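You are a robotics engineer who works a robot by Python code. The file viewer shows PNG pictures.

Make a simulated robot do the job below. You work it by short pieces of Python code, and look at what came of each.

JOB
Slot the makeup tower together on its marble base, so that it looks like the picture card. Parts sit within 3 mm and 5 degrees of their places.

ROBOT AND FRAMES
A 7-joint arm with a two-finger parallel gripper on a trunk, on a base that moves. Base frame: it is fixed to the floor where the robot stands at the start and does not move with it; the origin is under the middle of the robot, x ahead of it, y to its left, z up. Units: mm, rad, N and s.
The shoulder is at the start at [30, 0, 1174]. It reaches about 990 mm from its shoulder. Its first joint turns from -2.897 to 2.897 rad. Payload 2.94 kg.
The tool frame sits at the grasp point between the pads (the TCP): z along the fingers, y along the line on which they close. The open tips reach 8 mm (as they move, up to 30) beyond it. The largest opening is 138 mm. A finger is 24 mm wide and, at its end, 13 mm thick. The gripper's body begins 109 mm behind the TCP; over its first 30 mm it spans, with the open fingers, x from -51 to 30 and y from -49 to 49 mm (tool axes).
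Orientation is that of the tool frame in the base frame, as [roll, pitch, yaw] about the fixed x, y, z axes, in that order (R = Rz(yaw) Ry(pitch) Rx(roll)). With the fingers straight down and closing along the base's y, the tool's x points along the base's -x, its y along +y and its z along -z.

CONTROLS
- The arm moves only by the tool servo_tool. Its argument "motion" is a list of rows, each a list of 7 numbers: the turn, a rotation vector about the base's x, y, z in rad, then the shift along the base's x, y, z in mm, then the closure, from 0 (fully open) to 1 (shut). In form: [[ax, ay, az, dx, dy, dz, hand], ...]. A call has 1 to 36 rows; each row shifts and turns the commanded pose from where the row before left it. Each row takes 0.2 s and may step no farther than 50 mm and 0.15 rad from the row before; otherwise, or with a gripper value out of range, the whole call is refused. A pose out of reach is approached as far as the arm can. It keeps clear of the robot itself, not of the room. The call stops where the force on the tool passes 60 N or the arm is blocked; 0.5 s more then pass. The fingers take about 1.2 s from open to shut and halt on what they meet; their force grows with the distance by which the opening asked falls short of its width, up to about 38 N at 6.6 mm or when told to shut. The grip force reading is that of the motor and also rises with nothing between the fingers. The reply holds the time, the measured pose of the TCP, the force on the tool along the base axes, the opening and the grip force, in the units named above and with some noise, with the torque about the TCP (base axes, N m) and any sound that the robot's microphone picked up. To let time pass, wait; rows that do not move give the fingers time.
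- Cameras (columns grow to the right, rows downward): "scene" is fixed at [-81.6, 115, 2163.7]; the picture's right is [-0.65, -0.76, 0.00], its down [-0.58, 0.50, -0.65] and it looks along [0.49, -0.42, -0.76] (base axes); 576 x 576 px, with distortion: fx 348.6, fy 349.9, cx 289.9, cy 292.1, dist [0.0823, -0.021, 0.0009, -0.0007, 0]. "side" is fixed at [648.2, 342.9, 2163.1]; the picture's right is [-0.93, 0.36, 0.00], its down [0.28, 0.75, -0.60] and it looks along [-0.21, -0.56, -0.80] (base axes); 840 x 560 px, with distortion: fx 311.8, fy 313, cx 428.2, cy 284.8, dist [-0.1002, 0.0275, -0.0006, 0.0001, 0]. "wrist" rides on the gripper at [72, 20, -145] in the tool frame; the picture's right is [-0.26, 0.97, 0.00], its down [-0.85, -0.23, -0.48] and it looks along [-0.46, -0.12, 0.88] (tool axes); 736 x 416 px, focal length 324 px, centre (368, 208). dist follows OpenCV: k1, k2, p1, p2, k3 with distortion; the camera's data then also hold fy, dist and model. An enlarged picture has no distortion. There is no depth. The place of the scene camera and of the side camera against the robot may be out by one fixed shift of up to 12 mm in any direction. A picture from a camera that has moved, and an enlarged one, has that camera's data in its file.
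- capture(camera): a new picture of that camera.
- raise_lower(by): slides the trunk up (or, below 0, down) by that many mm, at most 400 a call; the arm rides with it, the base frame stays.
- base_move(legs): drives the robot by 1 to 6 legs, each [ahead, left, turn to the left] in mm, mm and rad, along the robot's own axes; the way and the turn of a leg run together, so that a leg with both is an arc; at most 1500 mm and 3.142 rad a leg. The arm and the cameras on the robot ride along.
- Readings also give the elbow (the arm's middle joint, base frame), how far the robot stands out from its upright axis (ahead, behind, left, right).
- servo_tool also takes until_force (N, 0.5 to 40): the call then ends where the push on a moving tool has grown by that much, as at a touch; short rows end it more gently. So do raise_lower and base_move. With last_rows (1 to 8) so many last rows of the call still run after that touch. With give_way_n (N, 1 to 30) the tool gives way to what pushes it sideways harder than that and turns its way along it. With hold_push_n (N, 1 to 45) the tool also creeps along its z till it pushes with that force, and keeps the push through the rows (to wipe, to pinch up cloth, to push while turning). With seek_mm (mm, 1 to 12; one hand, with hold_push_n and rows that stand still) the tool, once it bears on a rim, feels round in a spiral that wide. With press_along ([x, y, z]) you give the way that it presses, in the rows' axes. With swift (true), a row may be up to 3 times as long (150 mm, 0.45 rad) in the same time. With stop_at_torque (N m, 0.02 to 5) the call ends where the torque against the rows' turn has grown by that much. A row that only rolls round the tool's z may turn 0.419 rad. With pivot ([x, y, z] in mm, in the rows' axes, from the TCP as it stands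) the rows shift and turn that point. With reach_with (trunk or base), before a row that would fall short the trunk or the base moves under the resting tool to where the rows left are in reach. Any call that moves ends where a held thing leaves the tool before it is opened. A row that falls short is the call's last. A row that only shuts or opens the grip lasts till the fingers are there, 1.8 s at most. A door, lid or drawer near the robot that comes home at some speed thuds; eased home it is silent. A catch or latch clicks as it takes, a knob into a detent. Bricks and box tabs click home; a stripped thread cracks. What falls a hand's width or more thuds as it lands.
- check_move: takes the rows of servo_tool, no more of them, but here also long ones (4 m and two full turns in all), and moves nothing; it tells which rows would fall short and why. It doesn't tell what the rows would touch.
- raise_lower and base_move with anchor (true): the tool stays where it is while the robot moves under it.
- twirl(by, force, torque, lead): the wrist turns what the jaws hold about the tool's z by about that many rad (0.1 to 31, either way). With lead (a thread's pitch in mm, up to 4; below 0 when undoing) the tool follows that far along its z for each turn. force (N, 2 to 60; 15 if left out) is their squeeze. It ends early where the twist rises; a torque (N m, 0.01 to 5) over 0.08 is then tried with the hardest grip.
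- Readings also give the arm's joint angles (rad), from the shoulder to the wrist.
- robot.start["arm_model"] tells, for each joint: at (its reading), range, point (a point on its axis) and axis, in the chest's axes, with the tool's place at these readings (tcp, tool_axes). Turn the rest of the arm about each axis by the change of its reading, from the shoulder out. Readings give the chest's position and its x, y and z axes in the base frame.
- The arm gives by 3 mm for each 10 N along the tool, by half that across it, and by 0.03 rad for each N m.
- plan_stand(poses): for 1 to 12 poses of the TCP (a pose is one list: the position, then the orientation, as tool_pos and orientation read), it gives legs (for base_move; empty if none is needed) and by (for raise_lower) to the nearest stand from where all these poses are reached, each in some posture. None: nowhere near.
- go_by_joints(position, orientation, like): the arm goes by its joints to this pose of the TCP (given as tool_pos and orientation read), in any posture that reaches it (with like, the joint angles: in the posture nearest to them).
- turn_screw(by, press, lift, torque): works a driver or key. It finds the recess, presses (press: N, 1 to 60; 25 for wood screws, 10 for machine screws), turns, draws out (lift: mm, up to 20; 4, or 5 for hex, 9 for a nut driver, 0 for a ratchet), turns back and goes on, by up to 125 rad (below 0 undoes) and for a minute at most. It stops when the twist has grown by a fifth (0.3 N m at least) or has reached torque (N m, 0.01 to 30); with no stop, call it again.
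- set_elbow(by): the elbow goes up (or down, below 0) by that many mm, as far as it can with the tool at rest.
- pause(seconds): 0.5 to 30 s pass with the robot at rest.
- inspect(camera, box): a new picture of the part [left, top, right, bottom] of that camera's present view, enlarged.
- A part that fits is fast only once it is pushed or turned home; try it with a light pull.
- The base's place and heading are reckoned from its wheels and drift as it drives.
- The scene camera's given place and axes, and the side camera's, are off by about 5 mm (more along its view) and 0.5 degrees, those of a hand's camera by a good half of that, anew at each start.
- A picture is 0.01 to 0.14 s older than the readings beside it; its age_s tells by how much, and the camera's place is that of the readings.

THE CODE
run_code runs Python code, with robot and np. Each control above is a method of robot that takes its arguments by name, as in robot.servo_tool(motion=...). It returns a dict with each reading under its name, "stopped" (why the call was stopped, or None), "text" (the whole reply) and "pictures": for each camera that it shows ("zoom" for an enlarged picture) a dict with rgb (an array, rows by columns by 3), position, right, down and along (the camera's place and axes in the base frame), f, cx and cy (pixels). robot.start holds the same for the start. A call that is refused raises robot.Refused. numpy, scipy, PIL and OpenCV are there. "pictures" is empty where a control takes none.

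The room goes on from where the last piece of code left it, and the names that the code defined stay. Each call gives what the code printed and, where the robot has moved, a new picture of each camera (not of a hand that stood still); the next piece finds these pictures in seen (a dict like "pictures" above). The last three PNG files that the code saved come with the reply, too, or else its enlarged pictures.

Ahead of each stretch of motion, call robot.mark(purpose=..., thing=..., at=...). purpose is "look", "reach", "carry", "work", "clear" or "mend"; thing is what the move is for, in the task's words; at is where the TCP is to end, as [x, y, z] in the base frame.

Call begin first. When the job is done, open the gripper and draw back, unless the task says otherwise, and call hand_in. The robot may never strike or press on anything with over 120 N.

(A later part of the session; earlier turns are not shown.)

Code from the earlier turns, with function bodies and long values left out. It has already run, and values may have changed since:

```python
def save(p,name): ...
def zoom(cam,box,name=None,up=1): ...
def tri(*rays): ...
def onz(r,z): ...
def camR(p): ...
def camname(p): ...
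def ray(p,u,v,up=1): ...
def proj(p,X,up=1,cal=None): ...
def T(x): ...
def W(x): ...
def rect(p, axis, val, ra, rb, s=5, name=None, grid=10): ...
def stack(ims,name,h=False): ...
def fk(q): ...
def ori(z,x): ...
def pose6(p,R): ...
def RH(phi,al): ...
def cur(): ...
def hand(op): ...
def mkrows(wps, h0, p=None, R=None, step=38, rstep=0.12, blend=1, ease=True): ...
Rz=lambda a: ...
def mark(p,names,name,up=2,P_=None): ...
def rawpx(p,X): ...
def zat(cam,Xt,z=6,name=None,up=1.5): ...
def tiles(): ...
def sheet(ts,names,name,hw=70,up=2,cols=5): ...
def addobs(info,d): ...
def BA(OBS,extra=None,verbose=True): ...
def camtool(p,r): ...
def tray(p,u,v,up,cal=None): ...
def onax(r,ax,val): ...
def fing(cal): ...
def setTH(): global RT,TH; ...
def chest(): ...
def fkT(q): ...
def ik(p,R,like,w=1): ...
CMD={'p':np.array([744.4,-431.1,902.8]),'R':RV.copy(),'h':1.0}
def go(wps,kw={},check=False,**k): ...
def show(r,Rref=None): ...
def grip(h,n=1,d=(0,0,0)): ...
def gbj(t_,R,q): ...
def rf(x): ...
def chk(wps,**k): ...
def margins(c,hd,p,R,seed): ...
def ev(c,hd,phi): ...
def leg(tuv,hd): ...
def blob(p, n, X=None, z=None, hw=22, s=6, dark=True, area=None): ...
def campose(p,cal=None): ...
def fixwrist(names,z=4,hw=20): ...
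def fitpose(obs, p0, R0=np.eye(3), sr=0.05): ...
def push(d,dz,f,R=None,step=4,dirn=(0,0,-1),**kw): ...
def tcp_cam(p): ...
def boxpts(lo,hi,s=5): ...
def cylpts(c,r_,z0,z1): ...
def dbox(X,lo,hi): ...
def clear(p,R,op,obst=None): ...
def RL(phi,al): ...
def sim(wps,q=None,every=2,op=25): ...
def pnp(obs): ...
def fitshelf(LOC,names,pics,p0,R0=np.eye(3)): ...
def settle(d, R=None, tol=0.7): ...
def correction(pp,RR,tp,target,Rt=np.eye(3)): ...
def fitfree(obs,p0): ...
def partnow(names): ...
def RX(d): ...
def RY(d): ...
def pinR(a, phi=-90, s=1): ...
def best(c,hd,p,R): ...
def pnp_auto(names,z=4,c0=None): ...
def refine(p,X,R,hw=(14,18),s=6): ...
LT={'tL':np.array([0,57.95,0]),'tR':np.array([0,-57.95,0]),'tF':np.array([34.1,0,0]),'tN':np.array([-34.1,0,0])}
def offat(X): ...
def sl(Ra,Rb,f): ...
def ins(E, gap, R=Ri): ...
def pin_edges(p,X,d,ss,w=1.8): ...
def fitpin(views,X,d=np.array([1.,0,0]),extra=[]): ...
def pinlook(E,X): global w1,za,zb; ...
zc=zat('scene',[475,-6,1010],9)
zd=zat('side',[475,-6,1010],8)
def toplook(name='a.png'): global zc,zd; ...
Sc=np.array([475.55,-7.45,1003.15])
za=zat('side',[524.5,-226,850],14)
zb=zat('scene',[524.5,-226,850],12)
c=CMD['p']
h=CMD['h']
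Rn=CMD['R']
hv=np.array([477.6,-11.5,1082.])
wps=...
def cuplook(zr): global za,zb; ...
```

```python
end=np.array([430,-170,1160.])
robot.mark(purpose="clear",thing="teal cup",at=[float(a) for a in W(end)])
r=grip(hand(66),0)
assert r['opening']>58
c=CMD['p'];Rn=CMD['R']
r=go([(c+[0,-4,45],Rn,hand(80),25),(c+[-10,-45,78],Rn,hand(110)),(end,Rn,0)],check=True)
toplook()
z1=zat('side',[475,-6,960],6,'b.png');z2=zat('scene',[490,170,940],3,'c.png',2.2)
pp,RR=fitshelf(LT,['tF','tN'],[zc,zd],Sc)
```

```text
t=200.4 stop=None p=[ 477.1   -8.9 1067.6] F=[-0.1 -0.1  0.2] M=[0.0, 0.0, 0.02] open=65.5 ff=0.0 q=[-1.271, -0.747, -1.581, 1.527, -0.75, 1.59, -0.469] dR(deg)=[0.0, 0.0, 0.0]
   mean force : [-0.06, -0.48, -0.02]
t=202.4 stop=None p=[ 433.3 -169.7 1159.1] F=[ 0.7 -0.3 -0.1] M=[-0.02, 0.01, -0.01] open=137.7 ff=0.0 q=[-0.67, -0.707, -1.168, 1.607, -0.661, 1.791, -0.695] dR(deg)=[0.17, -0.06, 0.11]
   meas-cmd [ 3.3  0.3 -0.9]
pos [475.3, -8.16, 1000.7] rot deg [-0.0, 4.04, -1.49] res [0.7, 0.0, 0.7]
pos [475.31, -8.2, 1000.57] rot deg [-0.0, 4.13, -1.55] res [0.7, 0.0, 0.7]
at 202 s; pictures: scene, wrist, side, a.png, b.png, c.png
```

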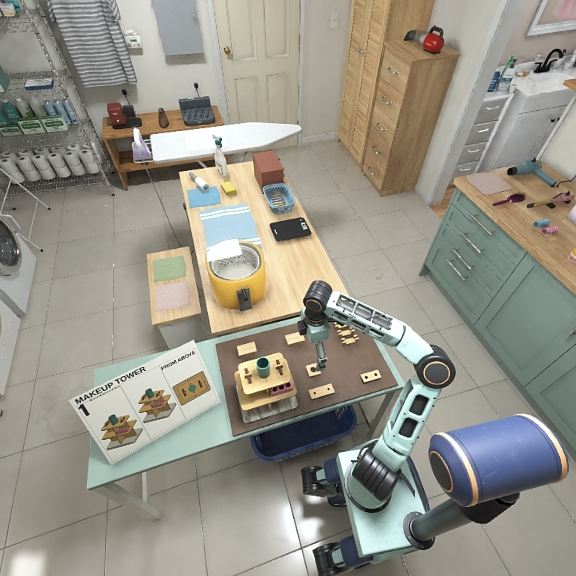

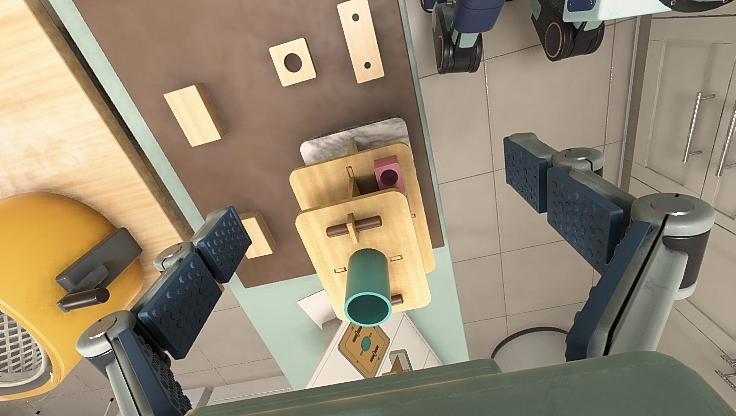

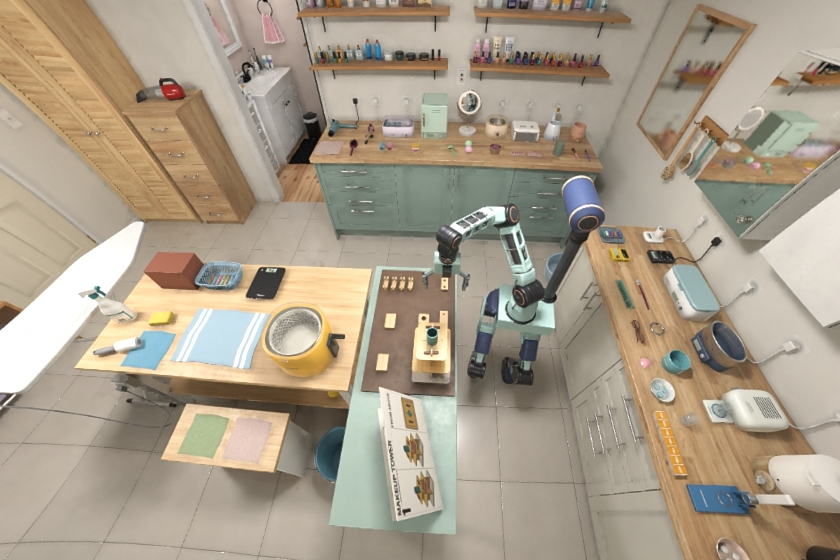

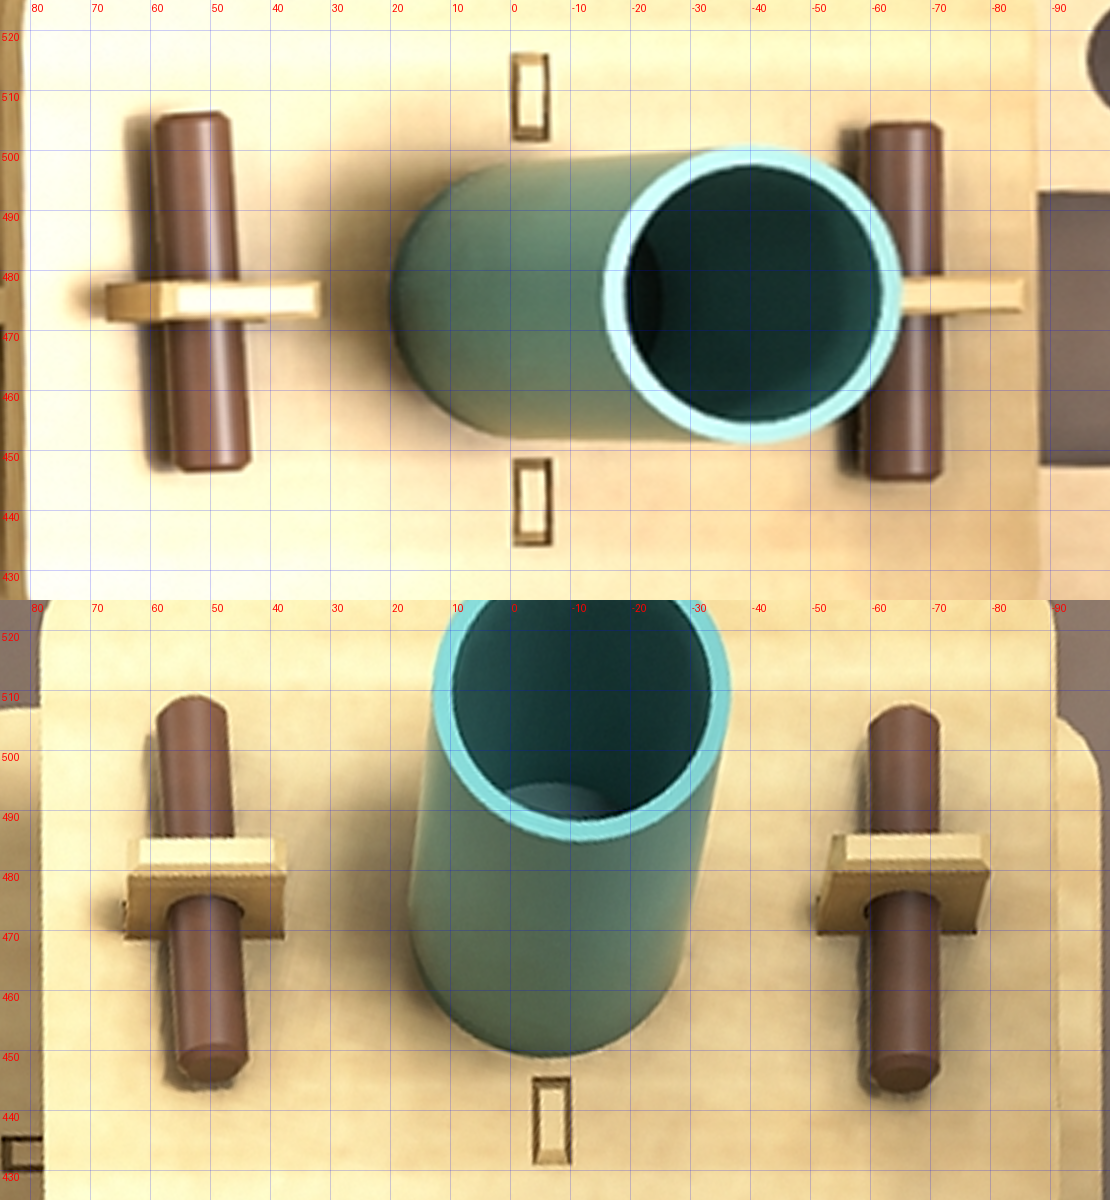

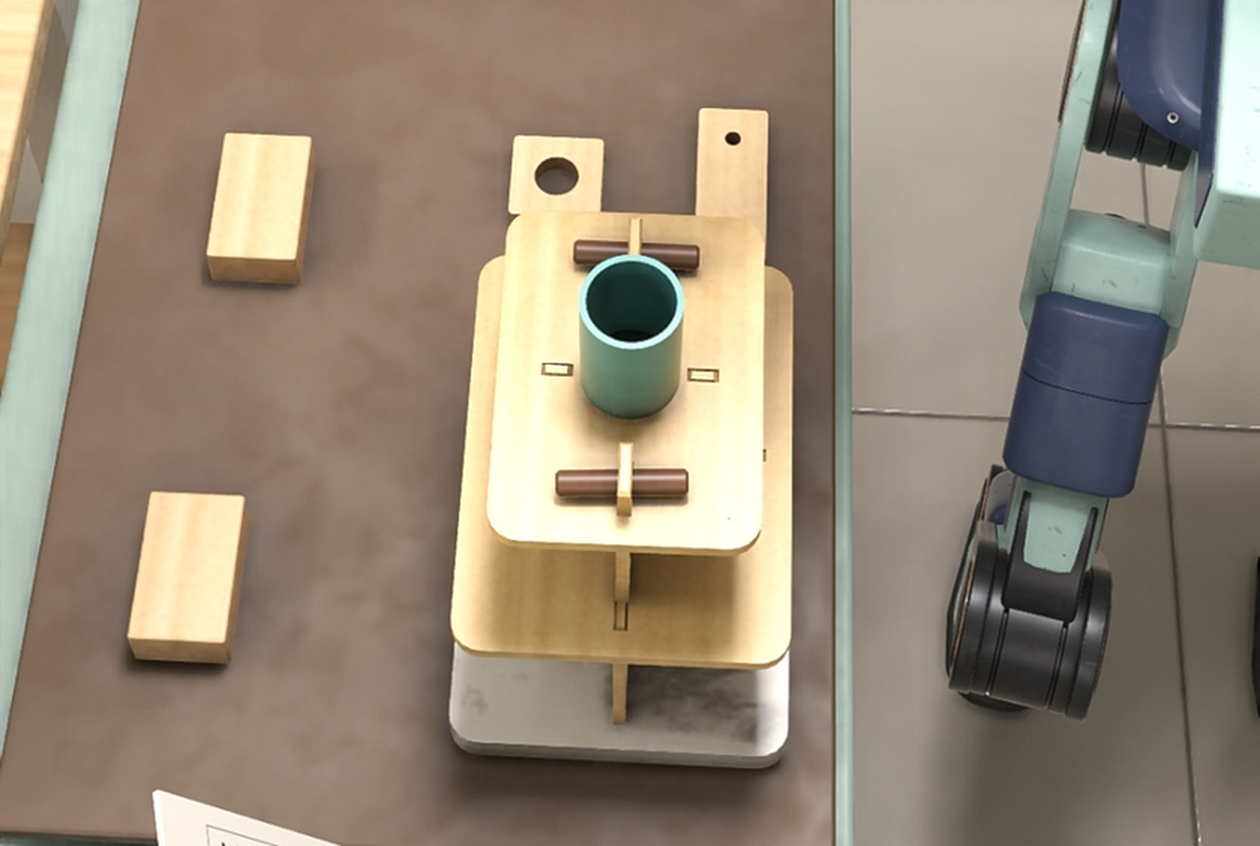

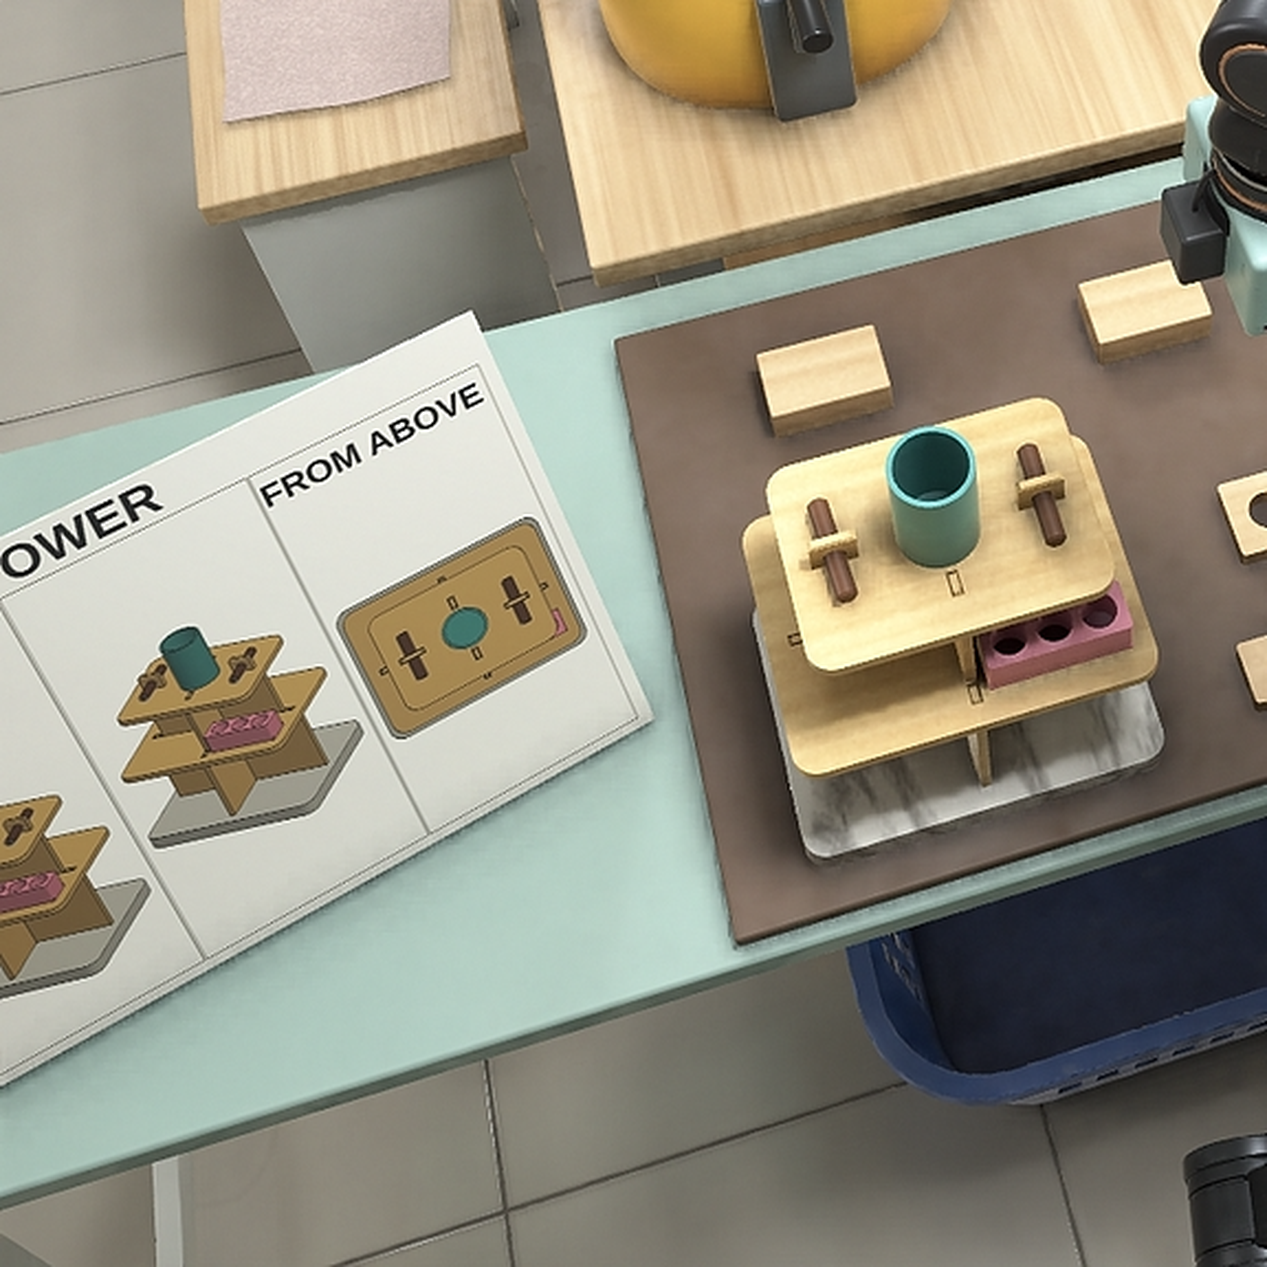

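```python
zc=zat('scene',[475,-6,1020],8);zd=zat('side',[475,-6,1020],8)
stack([rect(zd,'z',1003.1,(85,-100),(545,405),4),rect(zc,'z',1003.1,(85,-100),(545,405),4)],'a.png',h=True)
stack([rect(p_,'z',1073.2,(28,-42),(510,440),8,grid=5) for p_ in (zd,zc)],'b.png',h=True)
k=zoom('scene',[162,360,218,416],'c.png',1.8)
```

```text
10.43 times; it has an f, cx and cy of its own (576, 576, 3)
at 202 s; pictures: a.png, b.png, c.png
```

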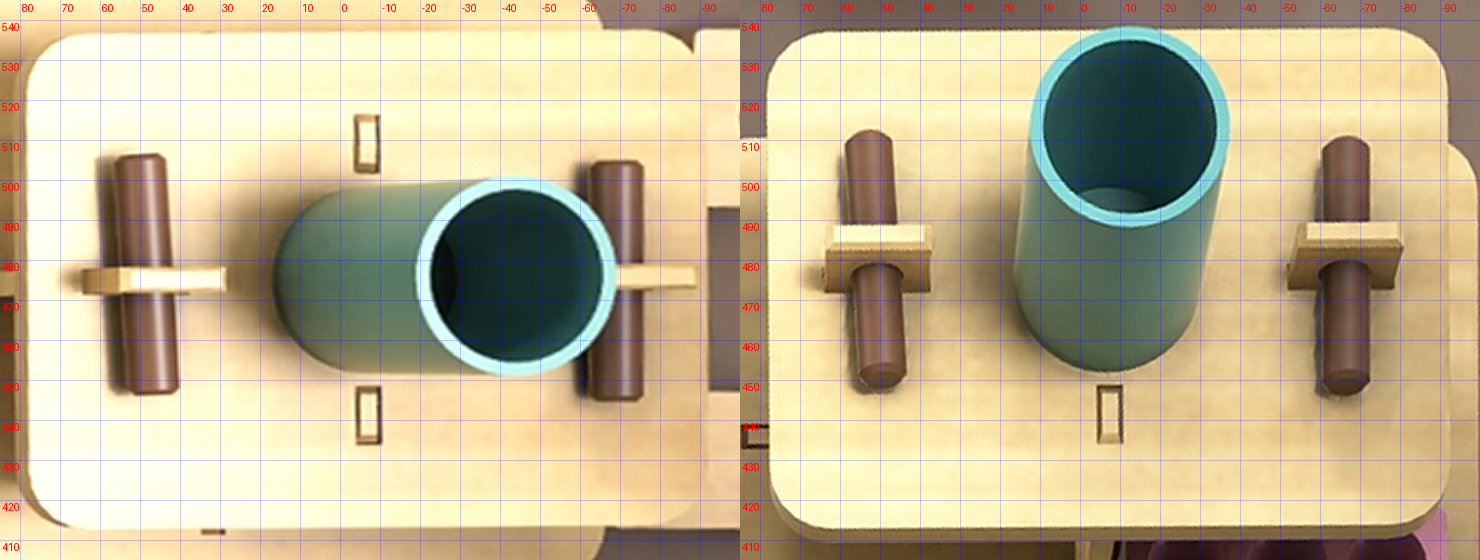

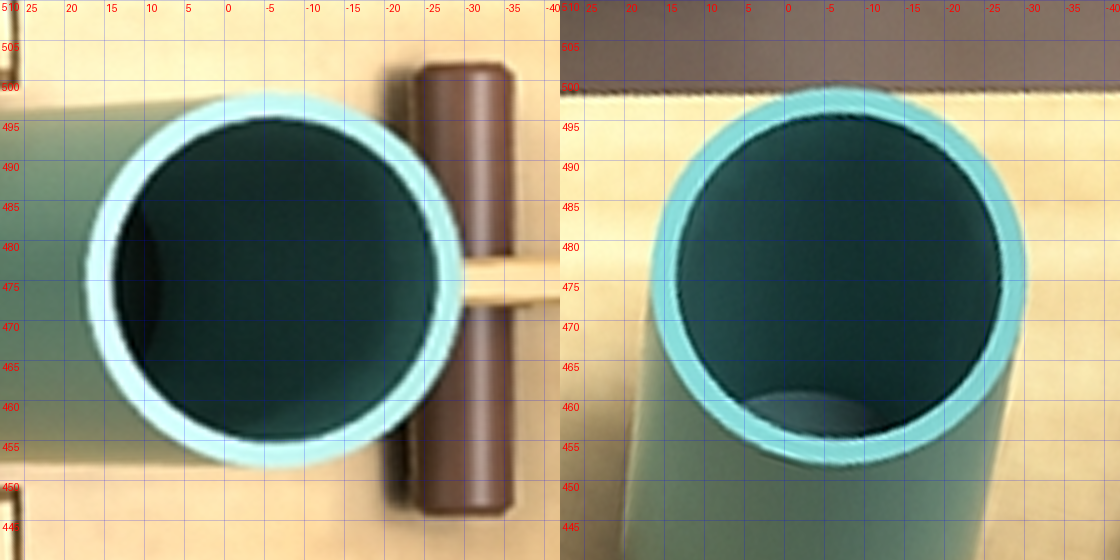

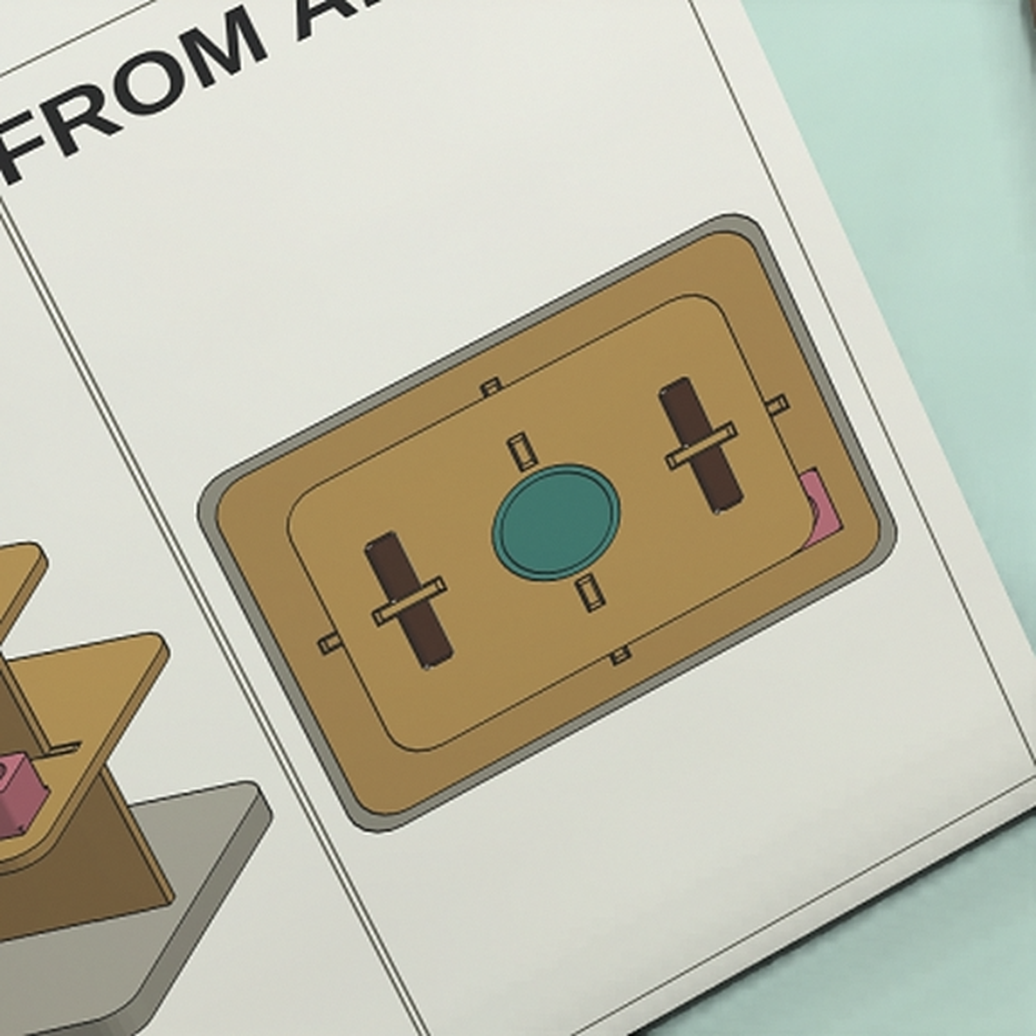

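Request:
hand_in()

```text
Handed in.
```

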